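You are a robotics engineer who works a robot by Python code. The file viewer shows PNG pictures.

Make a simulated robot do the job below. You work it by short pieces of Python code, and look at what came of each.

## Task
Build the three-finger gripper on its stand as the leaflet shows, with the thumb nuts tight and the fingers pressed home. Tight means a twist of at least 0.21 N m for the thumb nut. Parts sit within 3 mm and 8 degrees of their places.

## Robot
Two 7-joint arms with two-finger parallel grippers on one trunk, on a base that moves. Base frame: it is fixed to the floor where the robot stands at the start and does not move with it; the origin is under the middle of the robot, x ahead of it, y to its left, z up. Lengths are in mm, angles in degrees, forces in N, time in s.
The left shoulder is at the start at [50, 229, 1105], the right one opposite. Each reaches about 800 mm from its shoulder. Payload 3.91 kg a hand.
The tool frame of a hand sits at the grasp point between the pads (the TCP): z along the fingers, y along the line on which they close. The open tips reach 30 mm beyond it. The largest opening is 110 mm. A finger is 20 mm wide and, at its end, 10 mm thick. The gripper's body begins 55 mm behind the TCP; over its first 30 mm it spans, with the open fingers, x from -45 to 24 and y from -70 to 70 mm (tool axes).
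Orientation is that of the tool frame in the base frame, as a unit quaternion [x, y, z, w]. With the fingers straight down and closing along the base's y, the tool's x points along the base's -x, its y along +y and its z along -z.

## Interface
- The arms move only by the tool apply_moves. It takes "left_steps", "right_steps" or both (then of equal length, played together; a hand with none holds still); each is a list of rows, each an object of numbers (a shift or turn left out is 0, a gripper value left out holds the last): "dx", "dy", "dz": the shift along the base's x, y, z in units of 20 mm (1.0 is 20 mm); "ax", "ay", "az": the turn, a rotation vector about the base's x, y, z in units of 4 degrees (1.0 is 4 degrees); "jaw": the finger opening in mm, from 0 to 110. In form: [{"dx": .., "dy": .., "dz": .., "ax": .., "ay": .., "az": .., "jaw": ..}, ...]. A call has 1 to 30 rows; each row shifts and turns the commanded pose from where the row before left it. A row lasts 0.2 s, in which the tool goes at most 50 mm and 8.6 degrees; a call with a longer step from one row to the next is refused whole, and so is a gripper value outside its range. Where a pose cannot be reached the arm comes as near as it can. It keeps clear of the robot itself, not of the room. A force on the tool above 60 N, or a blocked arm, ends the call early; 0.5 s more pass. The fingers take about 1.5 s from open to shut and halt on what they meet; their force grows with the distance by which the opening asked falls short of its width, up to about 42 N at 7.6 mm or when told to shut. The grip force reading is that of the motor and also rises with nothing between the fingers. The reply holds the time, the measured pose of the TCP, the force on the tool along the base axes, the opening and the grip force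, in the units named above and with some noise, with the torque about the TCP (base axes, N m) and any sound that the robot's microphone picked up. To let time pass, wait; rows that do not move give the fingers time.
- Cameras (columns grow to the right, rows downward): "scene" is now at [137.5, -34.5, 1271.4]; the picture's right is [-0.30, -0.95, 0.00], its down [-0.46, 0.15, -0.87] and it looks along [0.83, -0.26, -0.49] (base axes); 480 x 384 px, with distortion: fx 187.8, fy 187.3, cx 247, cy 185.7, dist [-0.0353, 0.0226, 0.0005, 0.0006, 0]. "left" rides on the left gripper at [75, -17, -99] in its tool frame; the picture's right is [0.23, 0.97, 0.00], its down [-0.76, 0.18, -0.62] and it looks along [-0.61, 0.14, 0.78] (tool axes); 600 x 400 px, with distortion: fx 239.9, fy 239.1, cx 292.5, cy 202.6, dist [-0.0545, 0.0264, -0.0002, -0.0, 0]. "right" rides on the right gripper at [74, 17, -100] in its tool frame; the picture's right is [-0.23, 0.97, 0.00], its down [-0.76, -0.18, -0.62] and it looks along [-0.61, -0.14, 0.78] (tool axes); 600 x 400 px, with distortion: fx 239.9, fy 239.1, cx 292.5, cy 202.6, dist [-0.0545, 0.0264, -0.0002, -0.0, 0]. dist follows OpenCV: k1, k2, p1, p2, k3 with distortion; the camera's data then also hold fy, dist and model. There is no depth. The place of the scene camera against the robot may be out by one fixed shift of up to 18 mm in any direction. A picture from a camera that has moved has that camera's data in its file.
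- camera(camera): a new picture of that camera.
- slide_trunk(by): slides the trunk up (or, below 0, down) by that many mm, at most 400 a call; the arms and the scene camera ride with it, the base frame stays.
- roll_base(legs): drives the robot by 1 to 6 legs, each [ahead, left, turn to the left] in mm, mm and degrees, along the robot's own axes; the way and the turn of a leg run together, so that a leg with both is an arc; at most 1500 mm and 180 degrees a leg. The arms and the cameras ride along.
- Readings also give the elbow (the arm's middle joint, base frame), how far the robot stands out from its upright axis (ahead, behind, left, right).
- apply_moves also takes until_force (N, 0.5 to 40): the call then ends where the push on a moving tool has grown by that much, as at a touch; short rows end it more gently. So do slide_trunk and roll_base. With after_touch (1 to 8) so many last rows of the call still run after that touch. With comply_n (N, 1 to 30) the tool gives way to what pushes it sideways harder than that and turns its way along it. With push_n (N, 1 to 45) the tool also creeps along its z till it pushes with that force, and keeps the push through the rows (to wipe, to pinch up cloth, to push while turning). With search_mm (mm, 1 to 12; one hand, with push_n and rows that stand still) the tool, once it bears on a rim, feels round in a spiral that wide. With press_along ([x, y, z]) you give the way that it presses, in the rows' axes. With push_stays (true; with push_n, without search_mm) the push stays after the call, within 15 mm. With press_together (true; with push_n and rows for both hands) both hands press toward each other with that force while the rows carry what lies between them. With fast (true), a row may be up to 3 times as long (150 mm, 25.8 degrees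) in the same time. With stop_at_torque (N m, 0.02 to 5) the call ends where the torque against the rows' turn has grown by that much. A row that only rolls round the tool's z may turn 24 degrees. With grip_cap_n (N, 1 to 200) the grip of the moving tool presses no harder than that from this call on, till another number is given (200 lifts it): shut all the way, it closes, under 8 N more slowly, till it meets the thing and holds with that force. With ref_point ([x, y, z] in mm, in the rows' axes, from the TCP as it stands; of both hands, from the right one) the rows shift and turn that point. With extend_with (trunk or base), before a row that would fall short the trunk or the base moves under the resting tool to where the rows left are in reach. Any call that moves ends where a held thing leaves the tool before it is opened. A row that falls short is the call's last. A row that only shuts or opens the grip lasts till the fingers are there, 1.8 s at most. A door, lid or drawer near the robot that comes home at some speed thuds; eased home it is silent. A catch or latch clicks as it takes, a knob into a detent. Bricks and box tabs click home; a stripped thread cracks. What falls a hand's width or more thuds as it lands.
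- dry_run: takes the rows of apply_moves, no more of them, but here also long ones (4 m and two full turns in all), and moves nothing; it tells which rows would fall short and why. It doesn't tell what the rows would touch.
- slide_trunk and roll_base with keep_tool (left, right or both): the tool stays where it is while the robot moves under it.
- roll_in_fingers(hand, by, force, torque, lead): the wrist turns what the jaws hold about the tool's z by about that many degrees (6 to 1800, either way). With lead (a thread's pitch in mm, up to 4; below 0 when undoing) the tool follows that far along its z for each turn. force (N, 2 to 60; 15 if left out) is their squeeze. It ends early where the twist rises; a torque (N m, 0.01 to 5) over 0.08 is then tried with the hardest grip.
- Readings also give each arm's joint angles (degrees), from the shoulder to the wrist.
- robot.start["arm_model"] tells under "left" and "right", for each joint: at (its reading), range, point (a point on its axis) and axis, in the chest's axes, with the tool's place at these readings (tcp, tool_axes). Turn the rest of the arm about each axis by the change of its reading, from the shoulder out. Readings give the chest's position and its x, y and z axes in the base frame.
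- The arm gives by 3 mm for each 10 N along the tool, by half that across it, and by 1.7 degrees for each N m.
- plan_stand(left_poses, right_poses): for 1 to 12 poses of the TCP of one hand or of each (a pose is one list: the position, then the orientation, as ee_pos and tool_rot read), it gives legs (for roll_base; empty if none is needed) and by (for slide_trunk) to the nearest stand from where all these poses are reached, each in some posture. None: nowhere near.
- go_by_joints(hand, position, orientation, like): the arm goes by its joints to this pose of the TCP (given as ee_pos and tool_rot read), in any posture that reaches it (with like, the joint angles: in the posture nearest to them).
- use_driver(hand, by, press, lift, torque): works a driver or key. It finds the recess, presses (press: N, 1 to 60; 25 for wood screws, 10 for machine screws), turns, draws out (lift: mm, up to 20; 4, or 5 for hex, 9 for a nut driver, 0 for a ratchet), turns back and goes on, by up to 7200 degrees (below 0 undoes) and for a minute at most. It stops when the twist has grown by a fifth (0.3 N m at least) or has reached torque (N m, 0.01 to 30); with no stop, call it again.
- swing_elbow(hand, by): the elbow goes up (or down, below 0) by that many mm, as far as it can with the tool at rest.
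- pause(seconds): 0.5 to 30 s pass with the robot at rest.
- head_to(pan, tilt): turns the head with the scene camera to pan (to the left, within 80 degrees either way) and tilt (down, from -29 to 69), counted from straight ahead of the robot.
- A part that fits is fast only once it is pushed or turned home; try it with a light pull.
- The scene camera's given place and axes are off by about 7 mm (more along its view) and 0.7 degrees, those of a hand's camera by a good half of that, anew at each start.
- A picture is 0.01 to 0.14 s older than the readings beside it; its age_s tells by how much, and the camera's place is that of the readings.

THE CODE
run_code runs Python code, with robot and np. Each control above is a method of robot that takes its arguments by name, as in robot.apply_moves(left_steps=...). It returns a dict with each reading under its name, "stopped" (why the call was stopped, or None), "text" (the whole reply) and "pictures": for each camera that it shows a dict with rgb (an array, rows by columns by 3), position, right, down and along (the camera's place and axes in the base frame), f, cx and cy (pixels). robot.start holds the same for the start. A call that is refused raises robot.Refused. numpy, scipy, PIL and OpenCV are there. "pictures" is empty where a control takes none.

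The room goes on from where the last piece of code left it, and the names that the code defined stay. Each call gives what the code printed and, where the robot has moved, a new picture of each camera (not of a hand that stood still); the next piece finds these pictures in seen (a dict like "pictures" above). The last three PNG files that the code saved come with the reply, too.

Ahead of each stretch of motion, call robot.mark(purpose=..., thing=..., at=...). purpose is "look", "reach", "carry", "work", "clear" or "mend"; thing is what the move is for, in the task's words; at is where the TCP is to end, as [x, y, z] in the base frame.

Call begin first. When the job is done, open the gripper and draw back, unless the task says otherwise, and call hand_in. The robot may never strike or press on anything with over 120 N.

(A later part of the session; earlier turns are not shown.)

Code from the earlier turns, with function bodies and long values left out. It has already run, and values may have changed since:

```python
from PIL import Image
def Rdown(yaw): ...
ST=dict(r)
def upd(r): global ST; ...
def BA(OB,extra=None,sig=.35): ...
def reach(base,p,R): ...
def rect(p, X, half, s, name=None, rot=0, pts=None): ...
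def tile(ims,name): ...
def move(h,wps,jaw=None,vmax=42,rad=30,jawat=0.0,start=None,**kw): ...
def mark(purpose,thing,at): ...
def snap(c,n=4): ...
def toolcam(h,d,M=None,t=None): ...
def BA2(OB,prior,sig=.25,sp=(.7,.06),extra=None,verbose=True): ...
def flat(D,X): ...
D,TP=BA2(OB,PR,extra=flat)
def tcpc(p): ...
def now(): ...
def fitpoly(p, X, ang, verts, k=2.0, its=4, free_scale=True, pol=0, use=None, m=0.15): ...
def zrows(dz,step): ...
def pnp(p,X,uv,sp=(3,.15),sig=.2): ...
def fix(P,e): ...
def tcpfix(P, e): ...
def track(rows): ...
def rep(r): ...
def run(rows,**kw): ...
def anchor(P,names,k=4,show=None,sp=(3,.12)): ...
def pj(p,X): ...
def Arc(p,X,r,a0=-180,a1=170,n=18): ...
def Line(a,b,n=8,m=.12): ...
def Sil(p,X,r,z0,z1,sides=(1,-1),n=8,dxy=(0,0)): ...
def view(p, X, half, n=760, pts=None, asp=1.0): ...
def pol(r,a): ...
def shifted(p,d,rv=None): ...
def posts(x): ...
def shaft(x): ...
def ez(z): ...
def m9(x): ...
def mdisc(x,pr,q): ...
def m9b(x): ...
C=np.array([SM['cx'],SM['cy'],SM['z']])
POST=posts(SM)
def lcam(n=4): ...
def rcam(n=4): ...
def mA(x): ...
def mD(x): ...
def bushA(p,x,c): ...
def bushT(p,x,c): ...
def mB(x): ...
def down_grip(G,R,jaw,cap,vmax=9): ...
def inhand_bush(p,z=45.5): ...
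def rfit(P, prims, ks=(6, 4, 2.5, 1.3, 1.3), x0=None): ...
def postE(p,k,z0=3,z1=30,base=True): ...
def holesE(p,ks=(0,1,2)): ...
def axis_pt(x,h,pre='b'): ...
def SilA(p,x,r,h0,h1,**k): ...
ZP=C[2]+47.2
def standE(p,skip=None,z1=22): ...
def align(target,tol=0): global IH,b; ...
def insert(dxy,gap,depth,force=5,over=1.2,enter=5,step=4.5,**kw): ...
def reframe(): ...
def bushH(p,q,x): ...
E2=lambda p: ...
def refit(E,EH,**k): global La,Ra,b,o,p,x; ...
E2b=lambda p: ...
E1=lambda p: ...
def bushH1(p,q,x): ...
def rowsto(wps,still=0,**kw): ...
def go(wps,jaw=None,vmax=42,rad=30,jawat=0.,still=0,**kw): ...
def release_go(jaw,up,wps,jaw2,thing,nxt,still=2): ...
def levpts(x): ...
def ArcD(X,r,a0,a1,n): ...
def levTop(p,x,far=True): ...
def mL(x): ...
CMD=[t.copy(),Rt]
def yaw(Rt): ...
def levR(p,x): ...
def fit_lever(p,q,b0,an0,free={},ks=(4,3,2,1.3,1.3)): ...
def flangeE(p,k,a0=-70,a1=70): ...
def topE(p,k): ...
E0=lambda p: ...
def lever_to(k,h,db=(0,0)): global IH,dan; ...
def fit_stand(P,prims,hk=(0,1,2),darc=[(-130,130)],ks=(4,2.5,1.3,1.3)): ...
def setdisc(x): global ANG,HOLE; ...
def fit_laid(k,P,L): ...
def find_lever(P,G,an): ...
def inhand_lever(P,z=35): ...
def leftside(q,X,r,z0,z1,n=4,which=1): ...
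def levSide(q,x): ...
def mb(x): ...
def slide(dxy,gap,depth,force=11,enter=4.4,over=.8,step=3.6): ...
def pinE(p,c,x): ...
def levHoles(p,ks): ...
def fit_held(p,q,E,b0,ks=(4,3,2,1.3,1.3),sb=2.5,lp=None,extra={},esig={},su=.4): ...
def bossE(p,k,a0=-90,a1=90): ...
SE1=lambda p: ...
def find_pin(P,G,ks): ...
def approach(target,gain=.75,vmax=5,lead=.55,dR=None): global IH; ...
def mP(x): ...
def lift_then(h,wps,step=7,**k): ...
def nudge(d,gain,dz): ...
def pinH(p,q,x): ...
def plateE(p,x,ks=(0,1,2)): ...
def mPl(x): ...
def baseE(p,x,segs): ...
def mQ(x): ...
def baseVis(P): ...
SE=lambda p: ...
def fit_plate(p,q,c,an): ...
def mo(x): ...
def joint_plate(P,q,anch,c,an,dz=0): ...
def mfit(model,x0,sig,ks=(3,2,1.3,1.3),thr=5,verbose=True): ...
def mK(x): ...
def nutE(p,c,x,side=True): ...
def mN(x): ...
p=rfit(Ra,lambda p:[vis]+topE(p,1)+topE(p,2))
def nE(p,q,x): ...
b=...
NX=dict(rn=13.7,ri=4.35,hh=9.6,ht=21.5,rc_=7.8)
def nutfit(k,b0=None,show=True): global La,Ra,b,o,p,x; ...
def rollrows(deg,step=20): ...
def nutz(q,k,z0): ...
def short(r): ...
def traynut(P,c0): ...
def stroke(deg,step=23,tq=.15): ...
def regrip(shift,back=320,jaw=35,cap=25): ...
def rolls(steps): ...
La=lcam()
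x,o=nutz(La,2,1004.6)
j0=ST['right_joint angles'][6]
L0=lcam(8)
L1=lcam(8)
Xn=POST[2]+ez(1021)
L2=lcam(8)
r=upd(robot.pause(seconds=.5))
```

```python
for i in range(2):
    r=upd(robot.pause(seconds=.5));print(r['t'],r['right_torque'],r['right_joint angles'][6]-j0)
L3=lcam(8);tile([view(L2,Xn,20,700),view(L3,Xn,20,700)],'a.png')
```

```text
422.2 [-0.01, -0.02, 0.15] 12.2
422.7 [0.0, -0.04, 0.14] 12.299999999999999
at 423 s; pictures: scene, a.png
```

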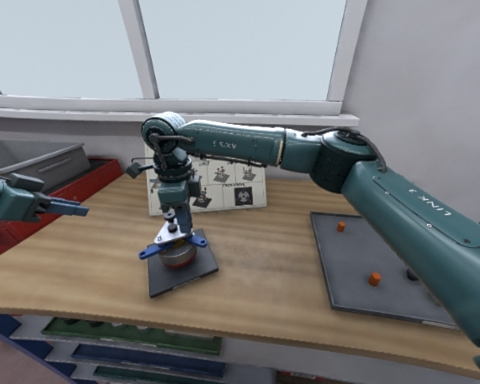

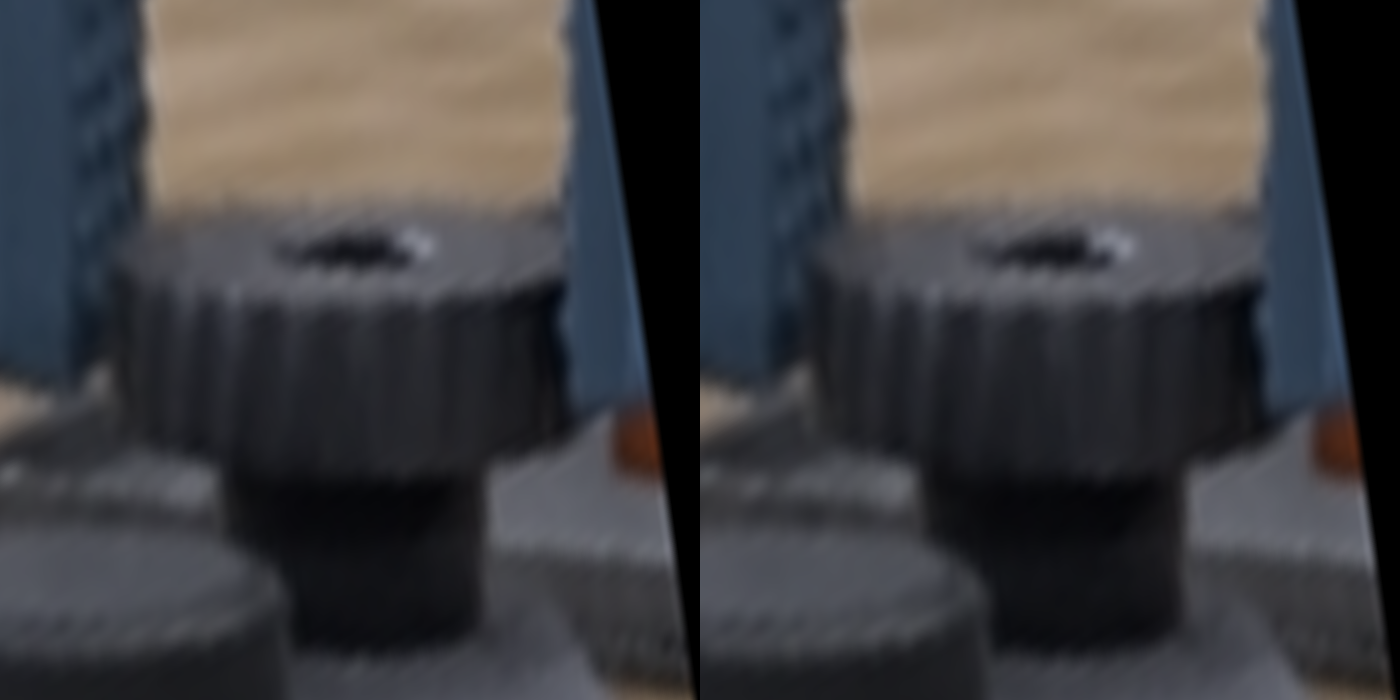

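```python
print(TP)
FREE=[1];CMD[1]=now()[1];reframe();Rb2=rcam()
H=np.array([512.2,-548.9,985.]);y0=yaw(CMD[1])
mark('clear','thumb nut',CMD[0]+ez(30));run([dict(jaw=36)])
wps=[(CMD[0]+ez(34),Rdown(y0+2)),(np.array([610,-290,1075.]),Rdown((y0-45)/2)),(H+ez(25),Rdown(-46)),(H,Rdown(-45))]
rows=rowsto(wps,jaw=44,rad=40,still=2,jawat=.2);d=robot.dry_run(right_steps=rows)['text'];assert 'every row' in d,d
mark('reach','thumb nut',H-ez(35));run(rows)
Ra=rcam();c,o=traynut(Ra,H);print(c)
tile([view(Ra,c,70,700,pts=o[0][1]),Image.fromarray(Ra['rgb'])],'a.png')
```

```text
{'nutC': array([ 512.21, -548.87,  923.5 ]), 'capC': array([ 522.06, -447.83,  929.69]), 'pin1': array([ 458.39, -552.5 ,  930.24]), 'nutA': array([ 690.42, -574.25,  923.56]), 'bushA': array([ 690.74, -525.41,  933.7 ]), 'plate1': array([ 584.92, -420.88,  908.21]), 'plate2': array([ 602.21, -480.96,  908.21]), 'plate3': array([ 645.47, -436.03,  908.15]), 'knob': array([ 610.88, -446.75,  917.14]), 'd1': array([ 609.38, -572.62,  910.52]), 'd2': array([ 611.19, -601.97,  910.6 ]), 'd3': array([ 635.74, -585.78,  910.51]), 'levA_boss': array([ 629.77, -673.39,  923.9 ]), 'levA_long': array([ 621.84, -713.87,  911.23]), 'levA_short': array([ 633.52, -651.04,  911.34]), 'levB_boss': array([ 514.74, -659.22,  923.9 ]), 'levB_long': array([ 552.91, -677.49,  911.19]), 'levB_short': array([ 495.39, -649.94,  911.07]), 'fing1': array([ 607.09, -747.06,  978.58]), 'c1': array([606.23,  59.83, 905.17]), 'c2': array([642.62, -95.66, 905.01]), 'c3': array([796.44, -59.54, 905.24]), 'c4': array([760.13,  96.25, 905.2 ]), 'postL': array([675.  ,  25.77, 967.  ]), 'postR': array([689.3 , -35.12, 967.06]), 'postB': array([735.19,   7.98, 967.06]), 'topL': array([ 674.74,   25.21, 1014.24]), 'topB': array([ 735.95,    7.47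, 1014.23]), 'topR': array([ 689.6 ,  -35.57, 1014.25]), 'capA': array([ 694.64, -483.93,  929.83]), 'fing2': array([ 592.65, -790.24,  978.48]), 'bushB': array([ 415.34, -790.68,  933.7 ]), 'bushC': array([ 377.22, -750.31,  933.7 ]), 'levC_boss': array([ 464.58, -727.8 ,  923.9 ]), 'levC_long': array([ 427.53, -748.77,  911.2 ]), 'pin2': array([ 444.48, -589.79,  930.2 ]), 'pin3': array([ 429.73, -626.99,  930.2 ]), 'nutB': array([ 529.02, -370.94,  923.5 ]), 'levC_short': array([ 483.14, -716.84,  911.2 ])}
t 424.0 CMD [ 690.17  -35.78 1052.06] cam-CMD [-1.86  1.    1.29] rd-CMD [-0.67  1.68  0.64] yaw -95.14 lean [ 0.04 -0.06] F [-0.03, -0.13, -0.57] T [0.03, -0.01, 0.0] open 35.6 g 0.1 j7 -13.5 
t 427.8 CMD [ 512.2 -548.9  985. ] cam-CMD [-2.72  2.61 -0.98] rd-CMD [-3.3  3.3 -0. ] yaw -45.33 lean [-0.03 -0.12] F [0.04, -0.04, 0.15] T [-0.02, 0.01, 0.01] open 43.6 g 0.1 j7 -117.8 
fit n 39/39 med 0.11 p80 0.31 bx=515.61(0.20) by=-552.45(0.29) bz=924.29(0.66)
[ 515.61 -552.45  924.29]
at 428 s; pictures: scene, right, a.png
```

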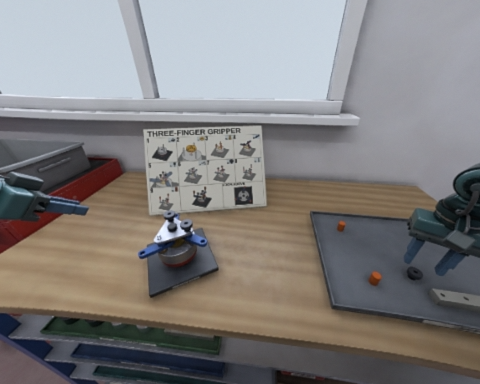

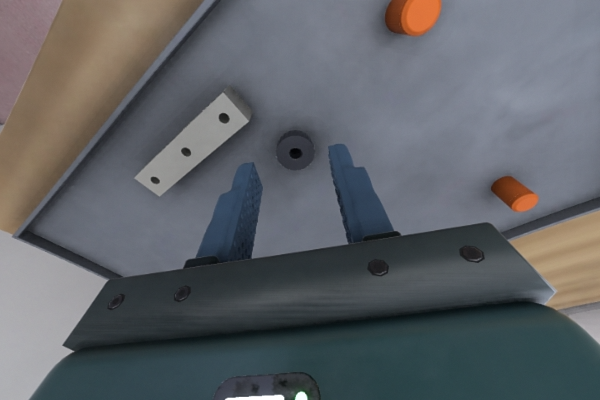

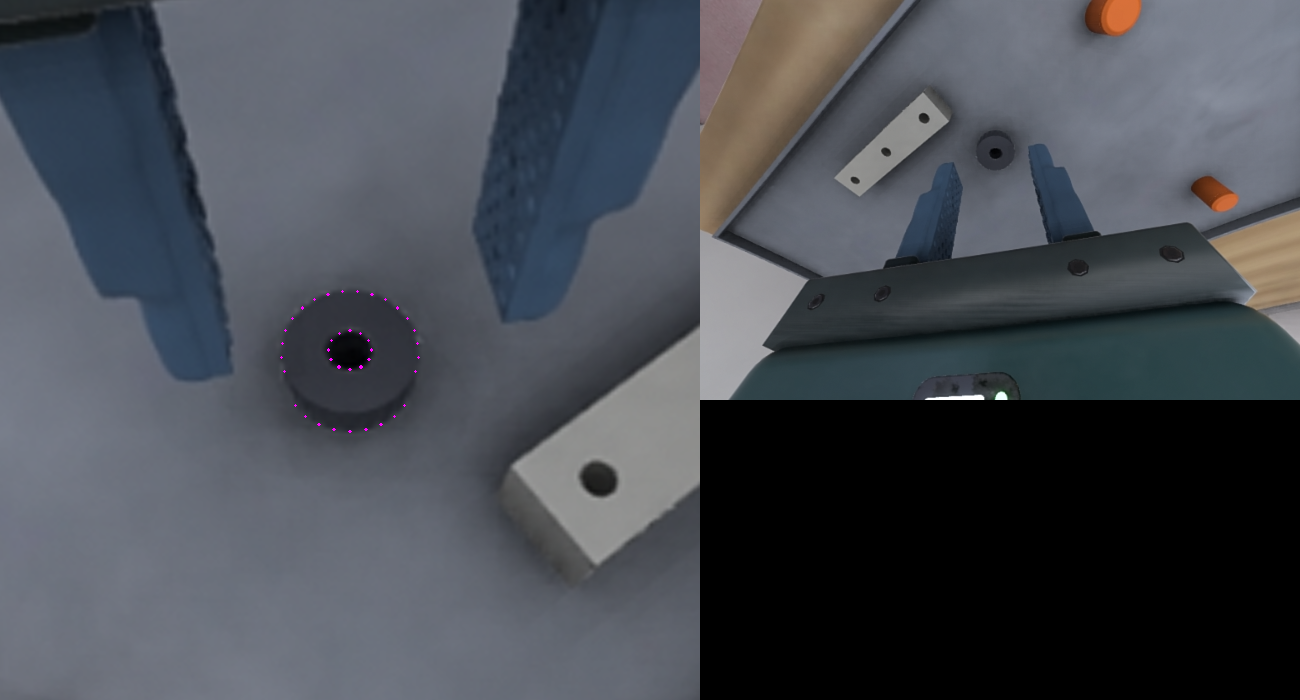

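```python
G=np.array([515.0,-551.9,950.3])
mark('reach','thumb nut',G)
ok=down_grip(G,Rdown(-45),38,25)
Ra=rcam();c2,o=traynut(Ra,c);ih=Ra['Rt'].inv().apply(c2-CMD[0]);print(ok,ih)
tile([view(Ra,c2,45,600,pts=o[0][1]),Image.fromarray(Ra['rgb'])],'b.png')
assert ok and 25.5<ST['right_opening']<28 and abs(ih[0])<3.5 and ih[2]<29
IH=np.array([ih[0]*.8,-.5,48.3]);Rw=Rdown(48);T=POST[1]+ez(ZP+8)-Rw.apply(IH)
mark('carry','thumb nut',T-ez(14))
lift_then(14,[(CMD[0]+[5,15,75],Rdown(-38)),(np.array([650,-70,1110.]),Rdown(36)),(T+ez(24),Rdown(47)),(T,Rw)],rad=40,still=2)
nutfit(1)
```

```text
t 429.8 CMD [ 515.  -551.9  950.3] cam-CMD [-2.25  1.97 -0.35] rd-CMD [-1.5  2.6  1. ] yaw -45.35 lean [ 0.08 -0.08] F [0.8, 0.2, -0.1] T [-0.01, 0.01, -0.02] open 37.4 g 0.1 j7 -118.4 
t 430.6 CMD [ 515.  -551.9  950.3] cam-CMD [-2.2   2.1  -0.45] rd-CMD [-1.5  2.7  1. ] yaw -45.33 lean [ 0.1  -0.07] F [0.01, 0.06, 0.09] T [0.01, -0.01, -0.02] open 26.4 g 23.0 j7 -118.4 
fit n 37/39 med 0.22 p80 0.56 bx=514.21(0.21) by=-552.00(0.31) bz=923.87(0.55)
True [ 0.52 -0.63 26.43]
t 435.4 CMD [ 675.59   25.51 1071.68] cam-CMD [-0.81  1.52  3.96] rd-CMD [0.71 1.79 3.22] yaw 47.70 lean [-0.06 -0.26] F [0.03, 0.29, -0.39] T [-0.01, 0.01, 0.01] open 26.4 g 23.9 j7 -155.3 
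fit n 18/18 med 0.05 p80 0.10 rx=0.43(0.69) ry=1.31(0.52) rz=3.01(0.46)
fit n 55/62 med 0.18 p80 0.43 bx=676.11(0.09) by=25.85(0.16) bz=1027.29(0.15) ux=-0.17(0.34) uy=0.03(0.38) ht=21.23(0.23)
in tool [ 0.54 -0.65 47.42] tcp-CMD [0.43 1.33 3.02]
nut - post tip [ 0.43  0.99 11.91]
at 435 s; pictures: scene, right, b.png, a.png
```

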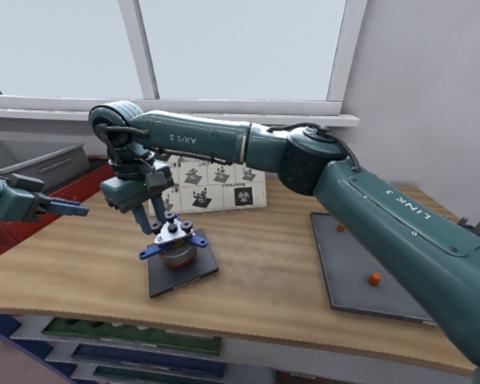

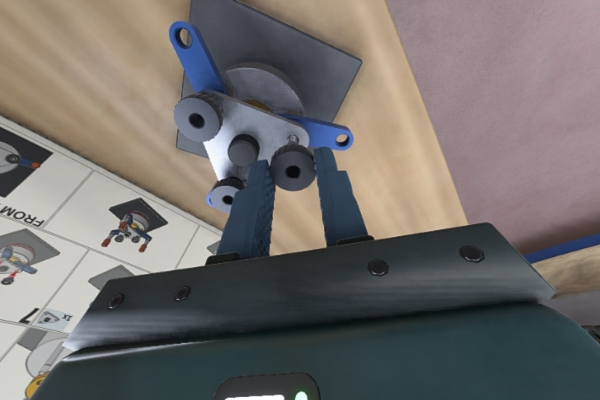

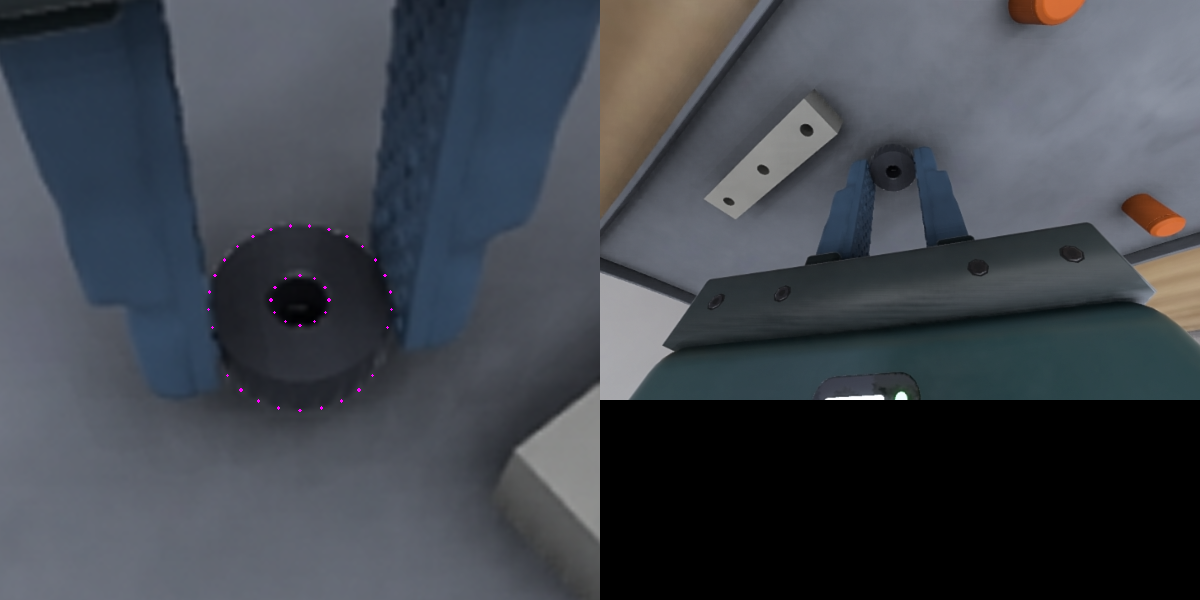

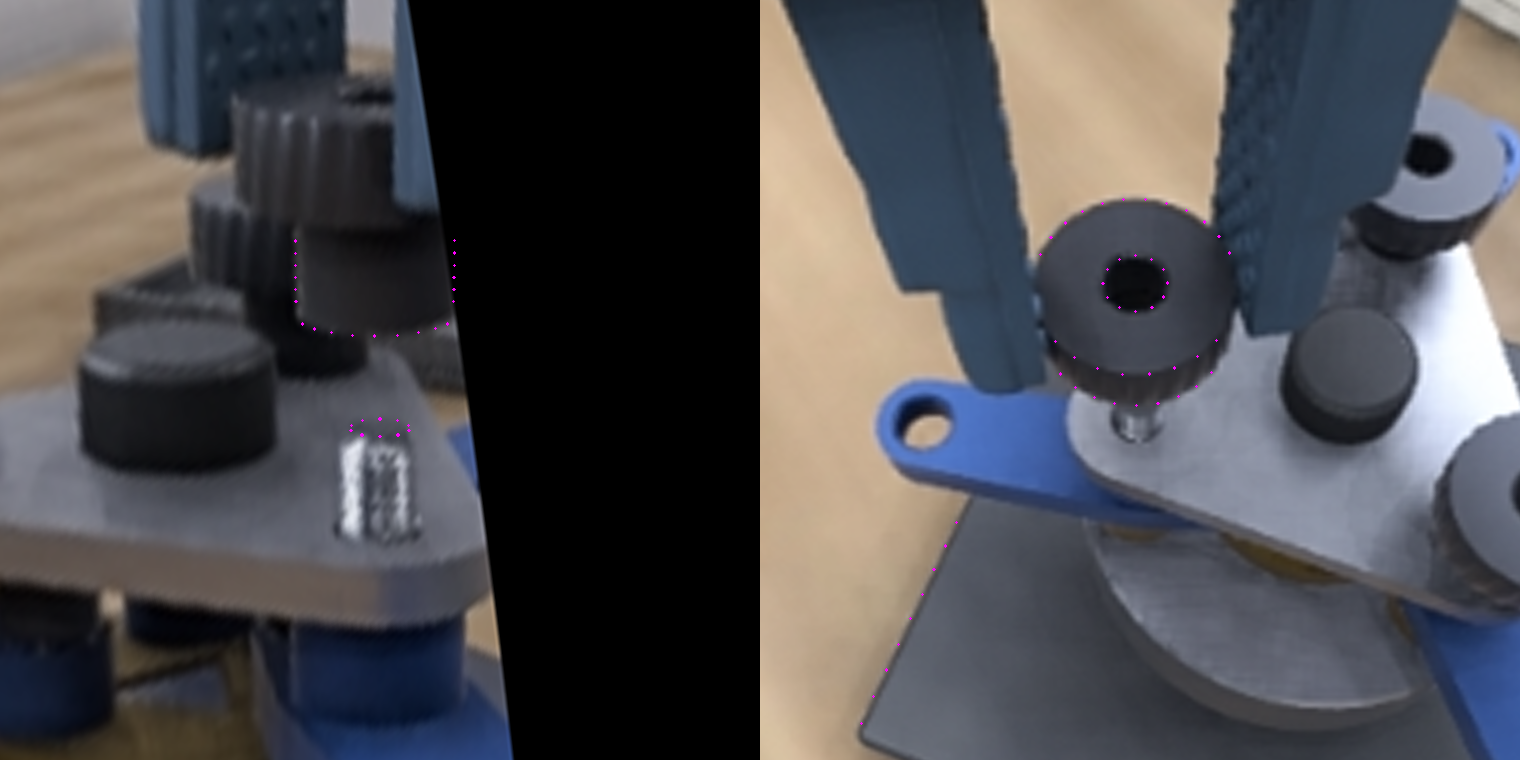

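```python
ZN=1026.15
def seatE(p,k,ring=True):
    c=POST[k]+ez(ZN);return [Arc(p,c,4.35,n=10,a1=144)]+([Arc(p,c,13.7,100,260,10)] if ring else [])
def nutfit(k,anch=lambda p:[],show=True):
    global Ra,La,p,b,x,o
    Ra=rcam();La=lcam();vis=baseVis(Ra)
    p=rfit(Ra,lambda p:[vis]+anch(p))
    b,x,o=fit_held(p,La,nE,p['t']+p['Rt'].apply(IH),extra=NX,esig=dict(ht=.2))
    print('nut - post tip',b-POST[k]-ez(ZP))
    X=POST[k]+ez(ZP+5)
    if show: tile([view(La,X,38,760,pts=np.r_[o[1][1],topE(La,k)[0][0]]),view(p,X,85,760,pts=np.r_[o[0][1],p['pts']])],'a.png')
AN=lambda p:seatE(p,2)+[Arc(p,C,47,-35,30,10)]
nutfit(1,AN)
assert np.linalg.norm((b-POST[1])[:2])<2.5
approach(POST[1]+ez(ZP+2.5),vmax=4)
nutfit(1,AN)
```

```text
fit n 42/49 med 0.14 p80 0.73 rx=0.44(0.34) ry=1.34(0.30) rz=2.56(0.40)
fit n 55/62 med 0.20 p80 0.49 bx=676.11(0.09) by=25.75(0.15) bz=1027.15(0.16) ux=-0.25(0.33) uy=0.02(0.38) ht=21.33(0.18)
in tool [ 0.72 -0.66 47.14] tcp-CMD [0.51 1.35 2.61]
nut - post tip [ 0.42  0.89 11.77]
t 436.7 CMD [ 675.69   25.98 1065.02] cam-CMD [-1.69 -0.55  0.07] rd-CMD [-1.19  0.92 -0.62] yaw 47.65 lean [-0.07 -0.18] F [0.0, 0.6, 0.8] T [-0.01, -0.04, 0.03] open 26.4 g 23.2 j7 -154.4 
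fit n 44/47 med 0.35 p80 1.01 rx=-1.13(0.36) ry=-0.66(0.33) rz=-2.11(0.41)
fit n 52/62 med 0.29 p80 0.50 bx=674.22(0.10) by=24.06(0.16) bz=1016.44(0.15) ux=-0.01(0.35) uy=-0.07(0.38) ht=21.43(0.18)
in tool [ 1.17 -0.43 46.54] tcp-CMD [-1.   -0.69 -2.04]
nut - post tip [-1.47 -0.81  1.06]
at 437 s; pictures: scene, right, a.png
```

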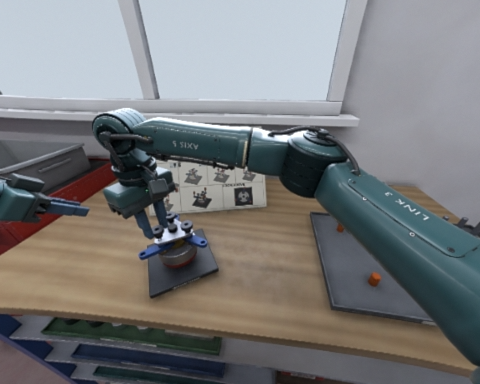

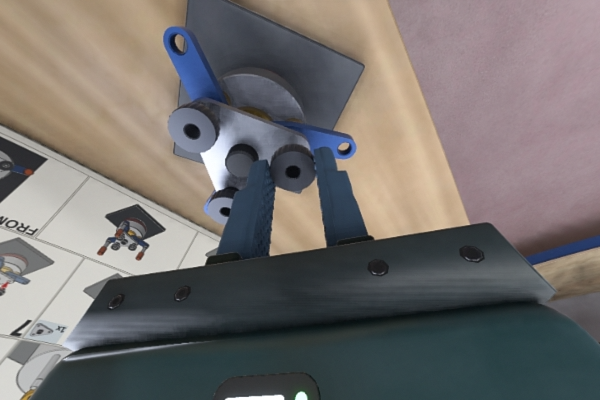

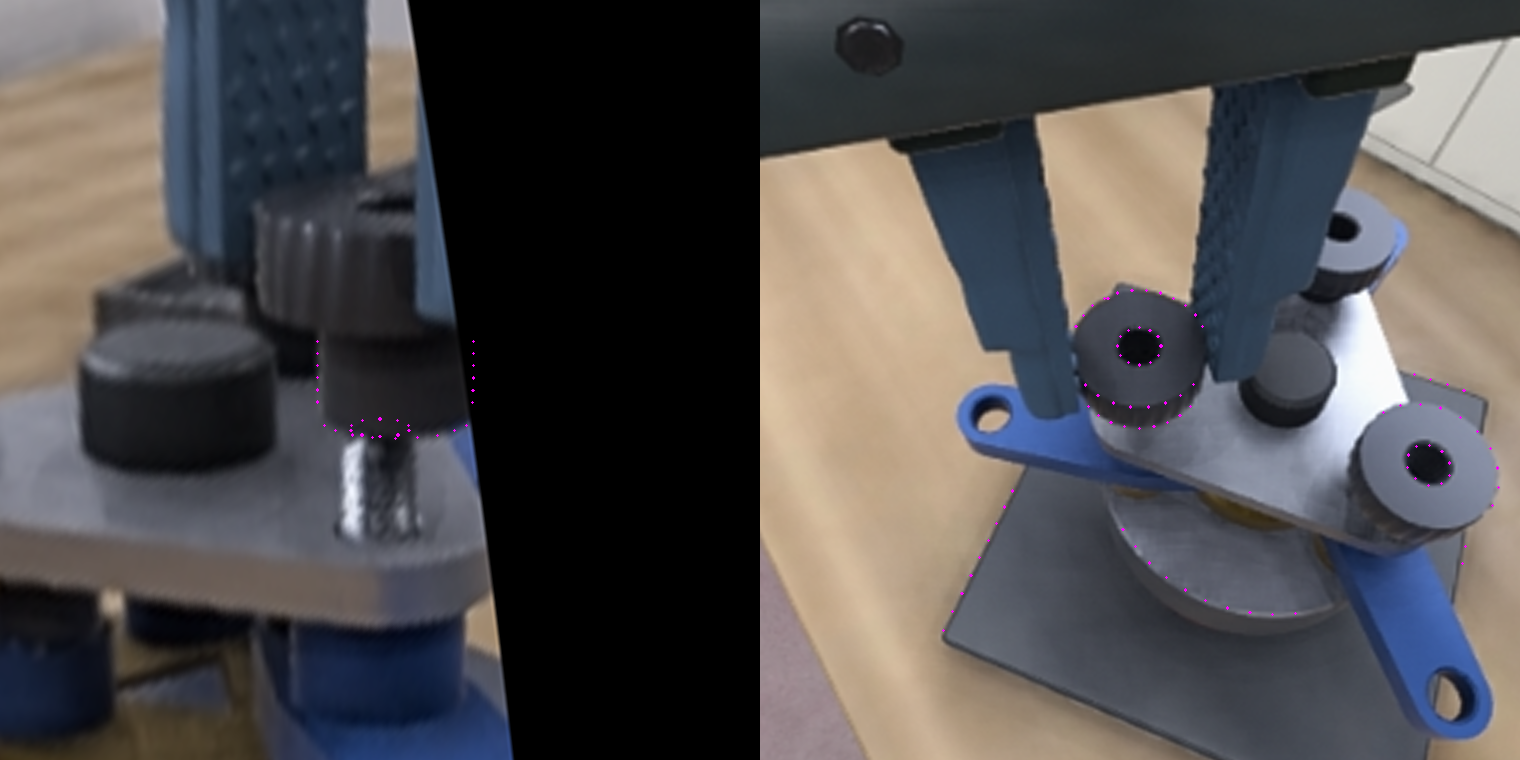

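```python
rows=[dict(dx=.9/20,dy=.4/20,dz=-.5/20)]+zrows(-9.2,1.15)
r=run(rows,until_force=4,comply_n=2);print(r['stopped'])
CMD[0][2]=now()[0][2]-.3
nutfit(1,lambda p:seatE(p,2,False)+[Arc(p,C,47,-35,30,10)])
```

```text
t 438.9 CMD [ 676.59   26.38 1055.32] cam-CMD [-1.46  1.56  2.18] rd-CMD [-0.39  0.42  3.08] yaw 47.78 lean [ 0.   -0.14] F [0.5, 0.3, 0.0] T [0.06, -0.08, 0.01] open 26.4 g 22.9 j7 -154.7 ["stopped in row 9 (right hand): the force on the tool changed by as much as was asked; the commanded pose now lies on the row's line, as far along as the tool got"]
stopped in row 9 (right hand): the force on the tool changed by as much as was asked; the commanded pose now lies on the row's line, as far along as the tool got
fit n 35/40 med 0.20 p80 0.62 rx=0.62(0.31) ry=-0.09(0.36) rz=-1.14(0.41)
fit n 53/62 med 0.21 p80 0.67 bx=675.81(0.07) by=24.71(0.18) bz=1009.80(0.14) ux=0.49(0.32) uy=-0.06(0.40) ht=21.71(0.18)
in tool [ 2.05  0.03 46.27] tcp-CMD [ 0.65 -0.13 -1.14]
nut - post tip [ 0.13 -0.16 -5.58]
at 439 s; pictures: scene, right, a.png
```

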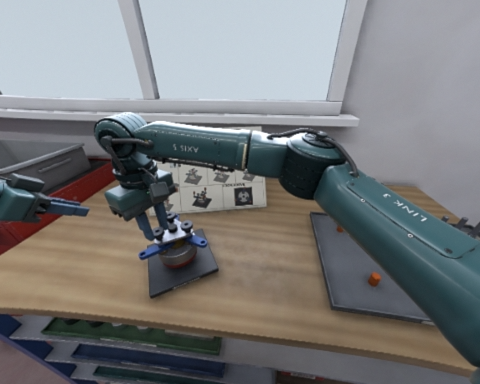

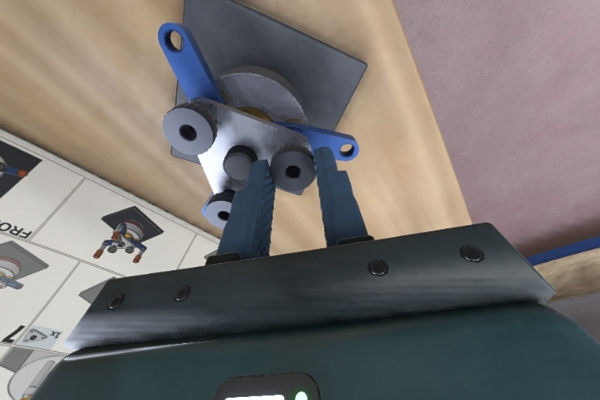

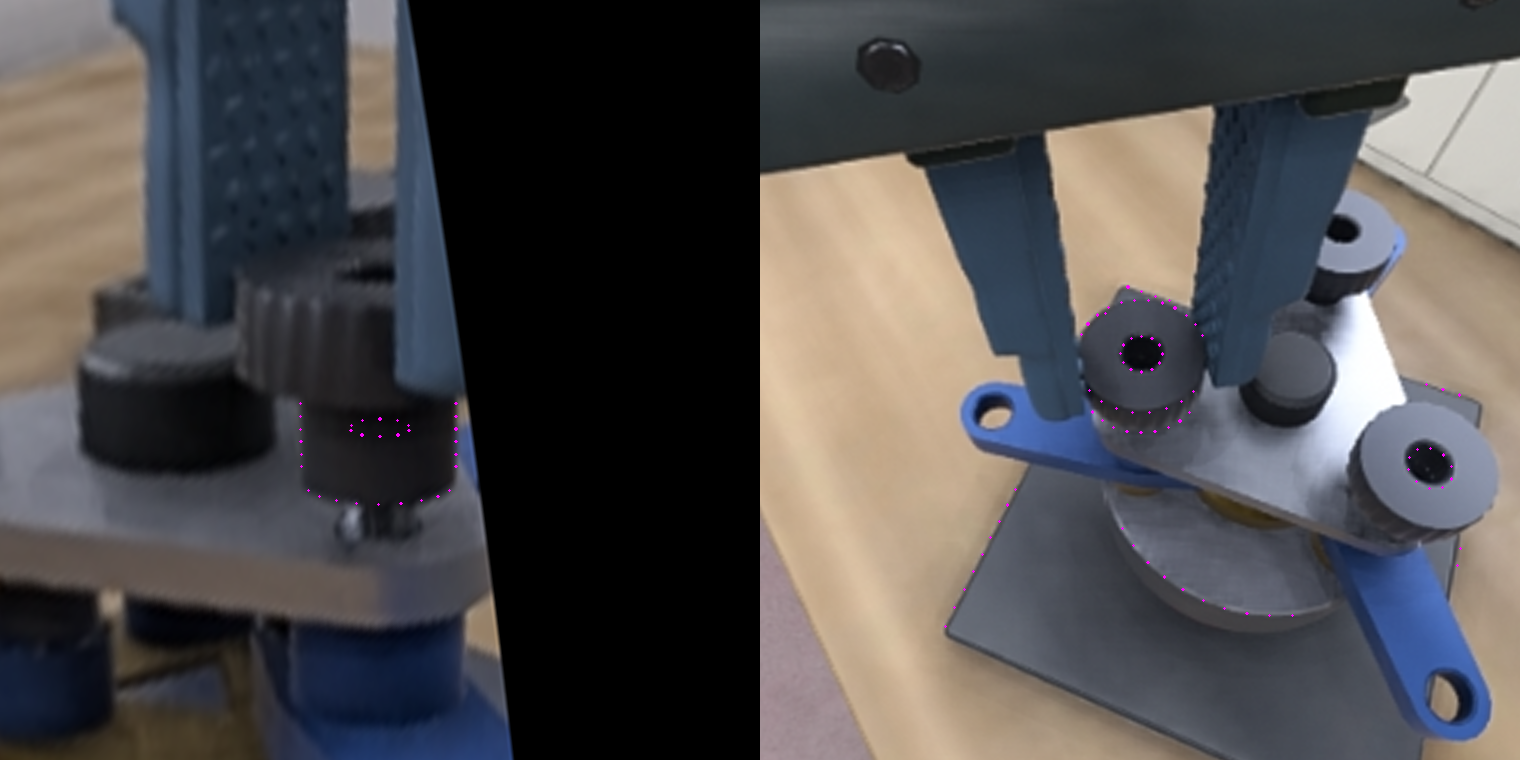

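```python
def nutz(q,k,z0):
    def m(x):
        c=np.array([*POST[k][:2],x['z']])+x['d']*np.array([1,0,0])
        return [(q,[Sil(q,c,7.8,x['z']+1.5,x['z']+7,n=6),Arc(q,c,7.8,-60,60,11)])]
    x,o=mfit(m,dict(z=z0,d=0),dict(z=2,d=.5),ks=(2,1.3,1.3));return x,o
mark('work','thumb nut',POST[1]+ez(1053))
rows=rollrows(314,22.5);d=robot.dry_run(right_steps=rows)['text'];assert 'every row' in d,d
r=run(rows,push_n=4,stop_at_torque=.2);La=lcam();x,o=nutz(La,1,1008.6)
if not r['stopped'] and x['z']<1009.2:
  for i,dz in enumerate((0,-1.,-1.)):
    r=regrip(ez(dz),320);print('grip',r['right_opening'],r['right_contact_force'],r['right_joint angles'][6],r['stopped'],r['right_ee_pos'])
    if r['stopped'] or not 25<r['right_opening']<29: break
    r=stroke(320)
    La=lcam();x,o=nutz(La,1,1007.5-1.1*i)
    if r['stopped']: break
X=POST[1]+ez(ZP+5);tile([view(La,X,38,760,pts=o[0][1]),view(rcam(),X,80,760)],'a.png')
```

```text
t 442.4 CMD [ 676.59   26.38 1057.2 ] cam-CMD [-2.42 -0.   -0.93] rd-CMD [-2.29  0.72 -0.7 ] yaw 93.69 lean [-0.02  0.13] F [0.0, 0.7, 4.1] T [-0.07, -0.01, 0.03] open 26.4 g 23.3 j7 157.6 
fit n 23/23 med 0.11 p80 0.21 z=1008.33(0.13) d=0.42(0.06)
grip 26.8 [2.5, -0.6, 0.2] -160.5 None [674.9, 26.1, 1056.0]
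t 451.3 CMD [ 676.59   26.38 1057.2 ] cam-CMD [-2.63  1.44 -3.57] rd-CMD [-1.89  0.32 -3.9 ] yaw 93.70 lean [-0.02 -0.13] F [-0.9, 0.2, -2.6] T [0.01, -0.07, -0.05] open 26.9 g 23.9 j7 157.6 
fit n 22/23 med 0.16 p80 0.33 z=1007.64(0.19) d=-0.15(0.05)
grip 26.9 [-0.9, 0.0, 0.3] -160.4 None [675.4, 25.2, 1056.9]
t 459.6 CMD [ 676.59   26.38 1056.2 ] cam-CMD [-2.13 -1.4  -2.34] rd-CMD [-1.29 -2.08 -1.8 ] yaw 93.59 lean [ 0.18 -0.13] F [-1.4, -3.0, 0.5] T [-0.06, 0.05, 0.02] open 26.9 g 23.2 j7 158.1 
fit n 22/23 med 0.10 p80 0.34 z=1006.13(0.15) d=0.16(0.06)
grip 26.6 [0.0, 0.9, 0.5] -160.3 None [675.9, 27.0, 1054.8]
t 467.6 CMD [ 676.59   26.38 1055.2 ] cam-CMD [-1.12 -1.04 -3.41] rd-CMD [-0.49  0.82 -2.2 ] yaw 93.58 lean [0.01 0.07] F [-2.2, 1.3, -1.1] T [0.03, -0.01, 0.01] open 26.6 g 23.9 j7 158.3 
fit n 23/23 med 0.11 p80 0.21 z=1005.04(0.12) d=0.23(0.06)
at 468 s; pictures: scene, right, a.png
```

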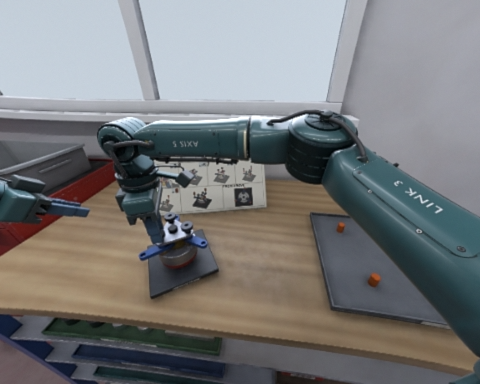

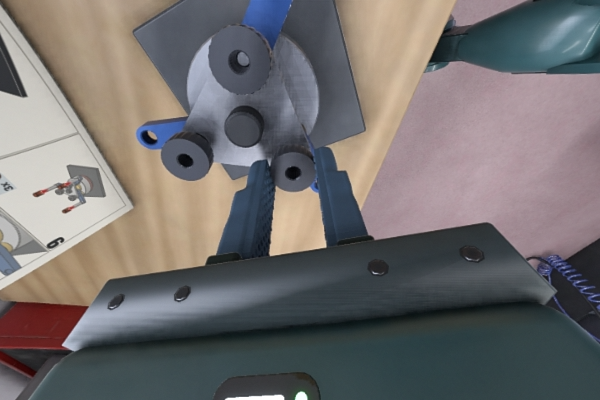

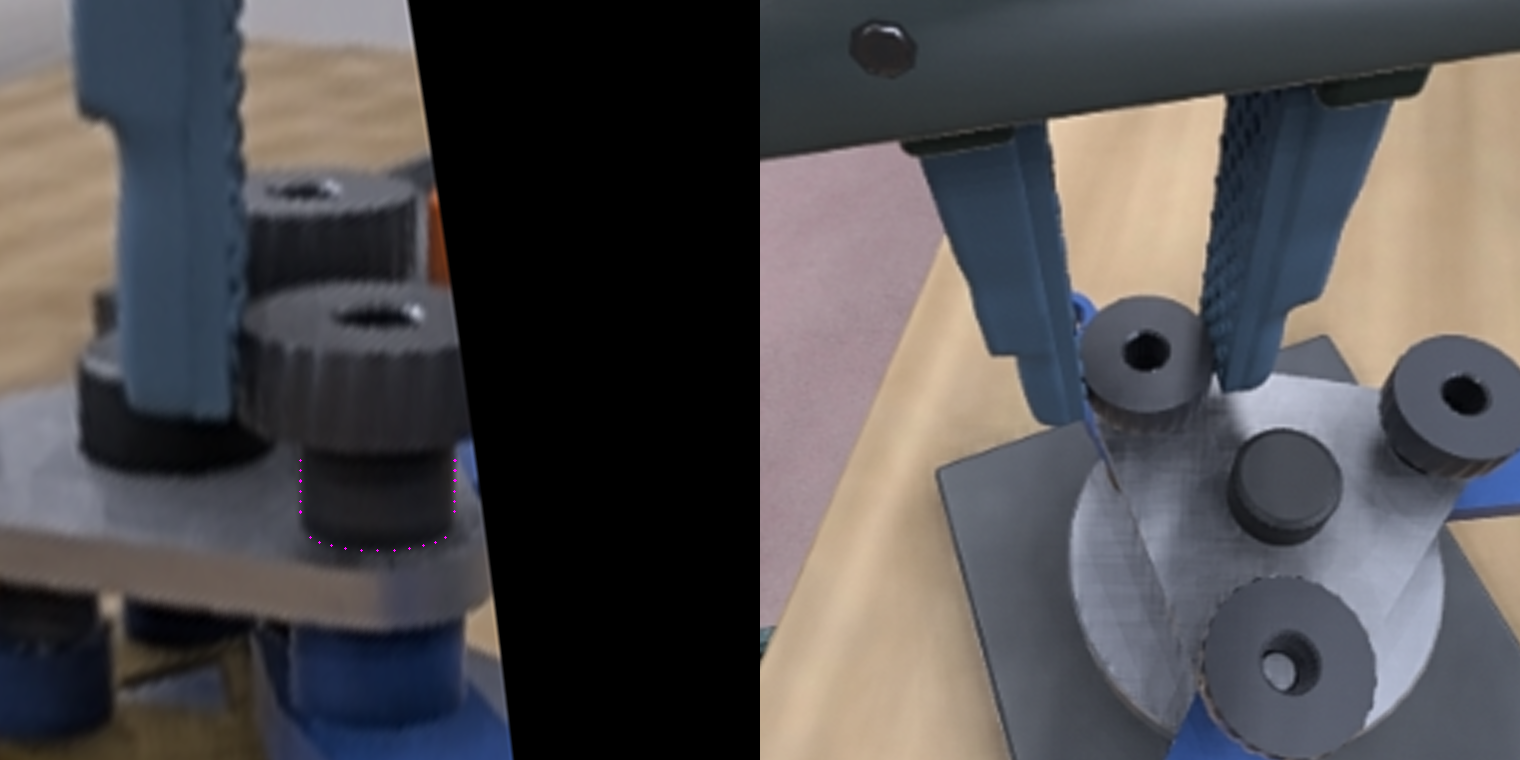

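```python
r=regrip(np.array([0.3,0,0.]),320,cap=33);j0=r['right_joint angles'][6];print('grip',r['right_opening'],r['right_contact_force'],r['right_torque'],j0,r['stopped'])
r=run(rolls([16,18,16,12,9,7,5]+[4]*23),stop_at_torque=.37);print(r['stopped'],r['right_joint angles'][6]-j0)
La=lcam();x,o=nutz(La,1,1004.6);CMD[1]=now()[1];reframe();Ra=rcam()
tile([view(La,X,38,760,pts=o[0][1]),view(Ra,X,80,760)],'a.png')
```

```text
grip 26.5 [-1.9, 0.7, -0.9] [-0.09, -0.09, -0.04] -160.4 None
t 478.6 CMD [ 676.89   26.38 1055.2 ] cam-CMD [-2.64 -2.1  -1.76] rd-CMD [-0.79 -1.08 -1.6 ] yaw -121.29 lean [-0.23 -0.24] F [-2.7, -1.5, 0.5] T [-0.06, -0.02, 0.11] open 26.5 g 32.4 j7 14.1 
None 174.5
fit n 23/23 med 0.10 p80 0.25 z=1004.37(0.11) d=0.35(0.06)
at 479 s; pictures: scene, right, a.png
```

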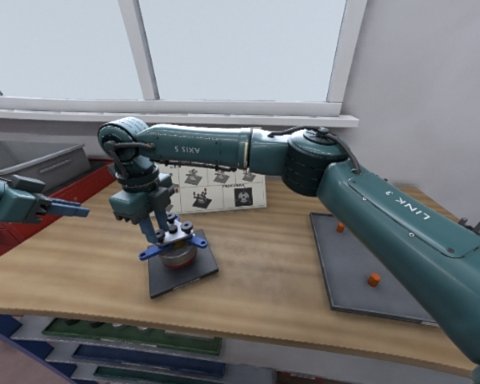

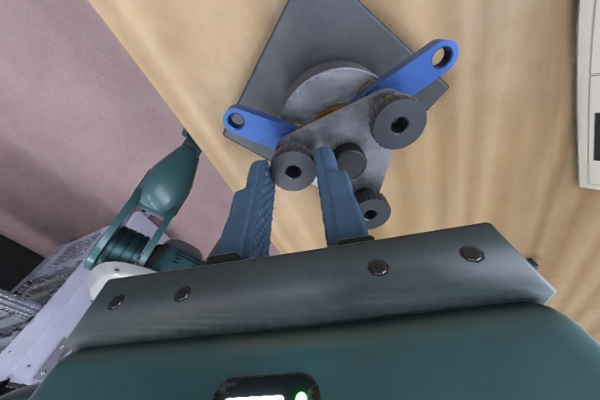

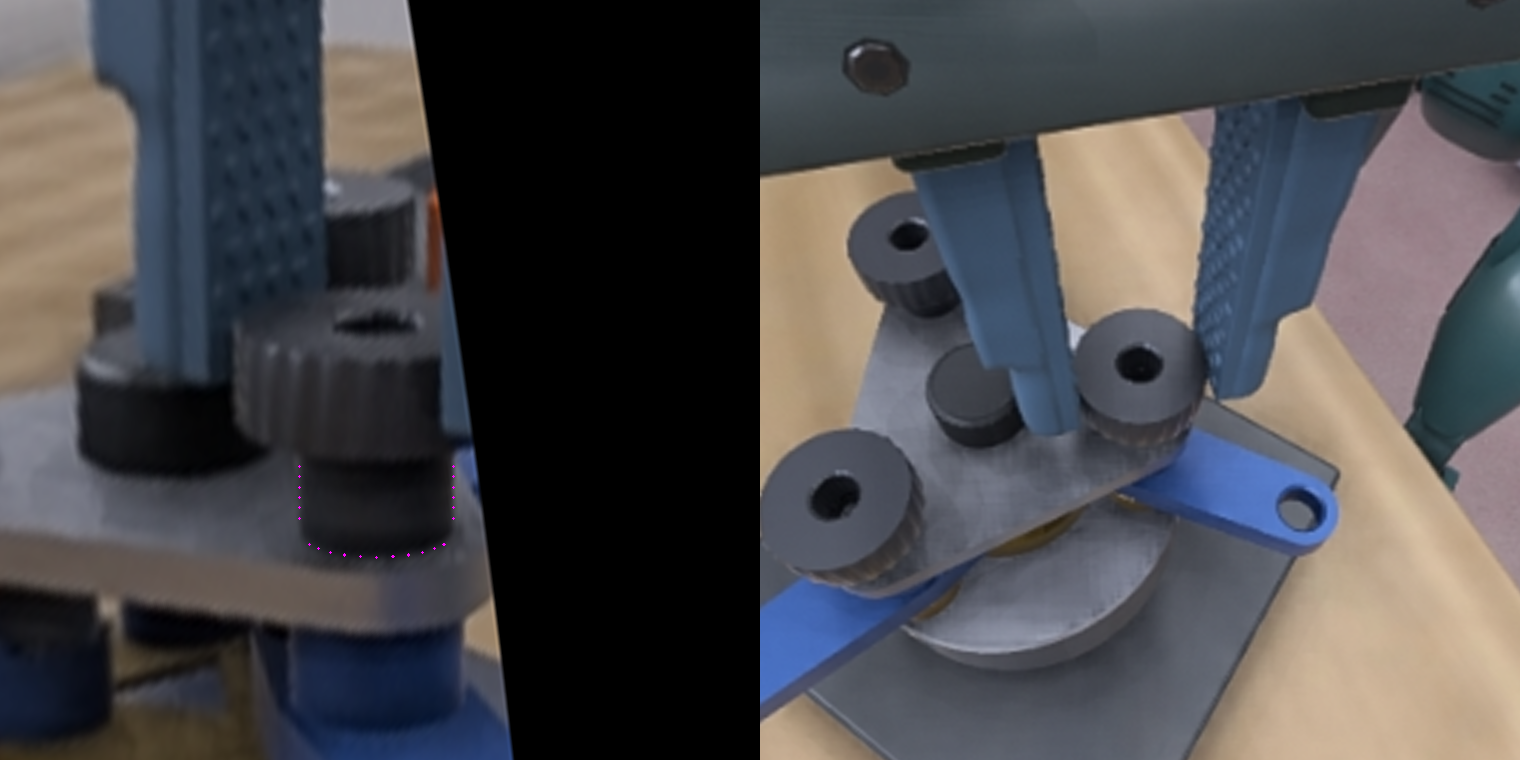

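```python
j0=ST['right_joint angles'][6]
r=run(rolls([3]*26),stop_at_torque=.31);print(r['stopped'],r['right_joint angles'][6]-j0)
La=lcam();x,o=nutz(La,1,1004.4);CMD[1]=now()[1];reframe();Ra=rcam()
tile([view(La,X,38,760,pts=o[0][1]),view(Ra,X,80,760)],'a.png')
```

```text
t 484.0 CMD [ 675.67   23.94 1052.62] cam-CMD [-1.37  1.24 -0.11] rd-CMD [0.23 3.46 0.78] yaw 161.18 lean [ 0.04 -0.22] F [-0.4, -1.8, -0.8] T [-0.02, -0.01, 0.24] open 27.0 g 31.2 j7 91.3 
None 77.2
fit n 23/23 med 0.10 p80 0.20 z=1004.54(0.11) d=-0.05(0.06)
at 484 s; pictures: scene, right, a.png
```

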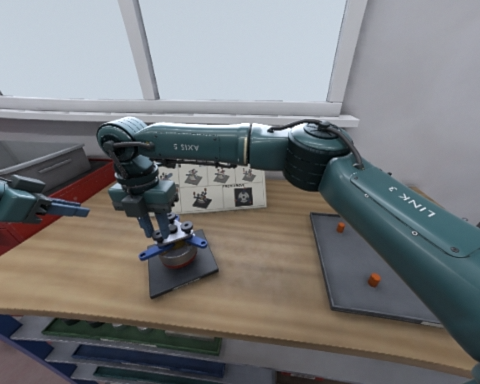

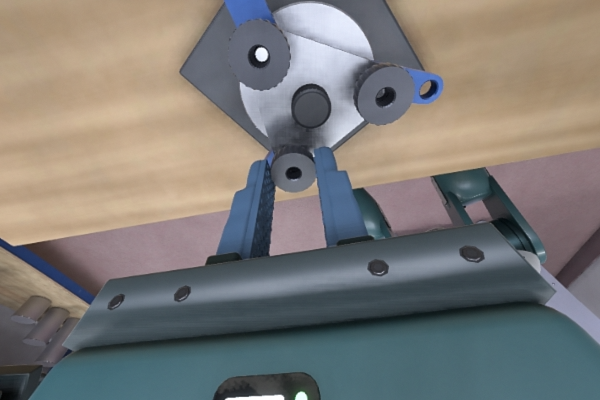

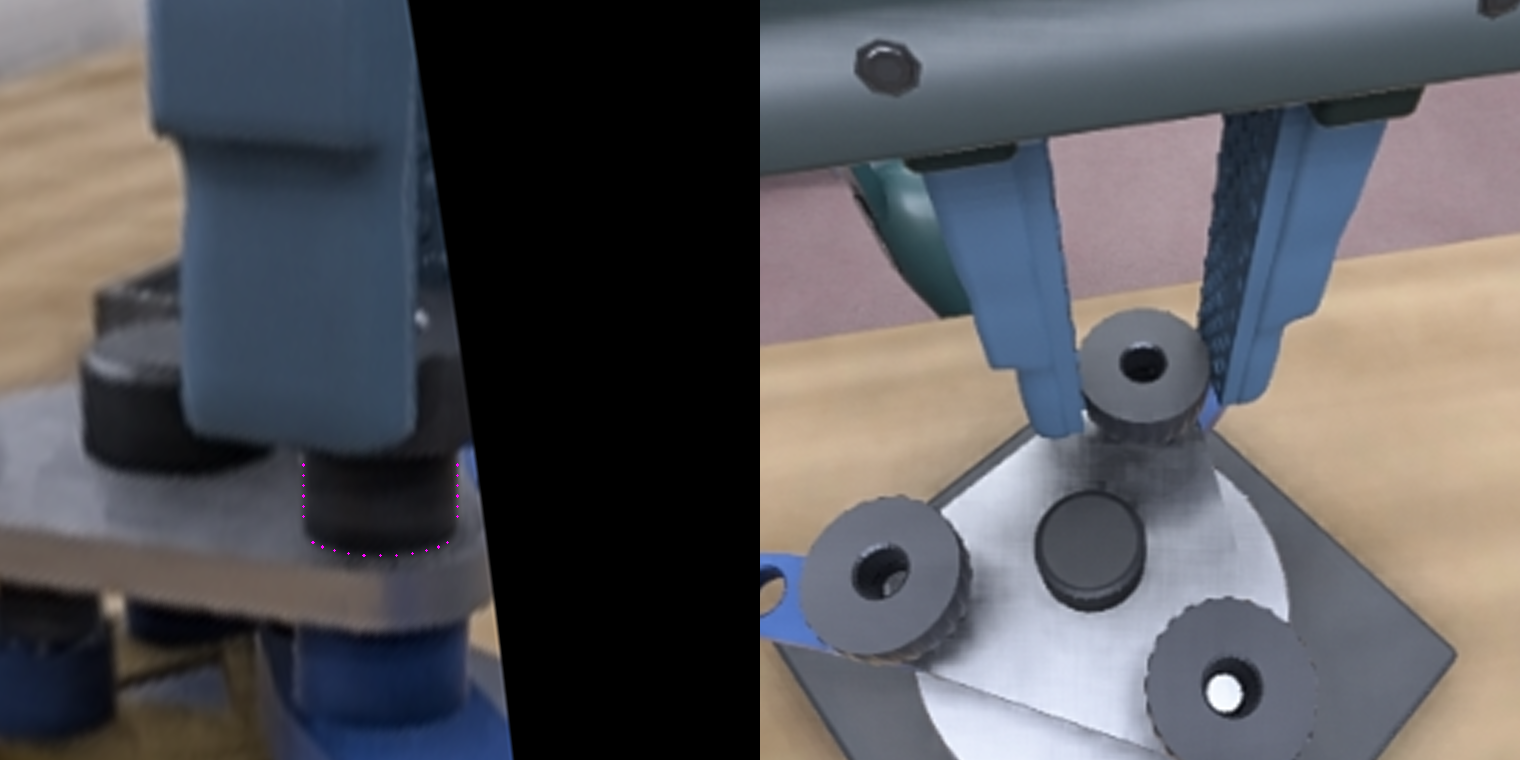

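```python
j0=ST['right_joint angles'][6];R0p=rcam(8)
r=run([dict(jaw=0)]+rolls([2,2,2]),grip_cap_n=200,stop_at_torque=.3);print(r['stopped'],r['right_joint angles'][6]-j0)
R1p=rcam(8);Xn=POST[1]+ez(1024)
tile([view(R0p,Xn,24,700),view(R1p,Xn,24,700)],'a.png')
```

```text
t 485.2 CMD [ 675.6    25.44 1052.05] cam-CMD [-0.1  -0.82  1.18] rd-CMD [0.3  1.96 1.35] yaw 155.29 lean [ 0.13 -0.55] F [-2.2, -3.2, 0.6] T [0.05, 0.16, 0.27] open 26.0 g 40.6 j7 97.3 
None 6.0
at 485 s; pictures: scene, right, a.png
```

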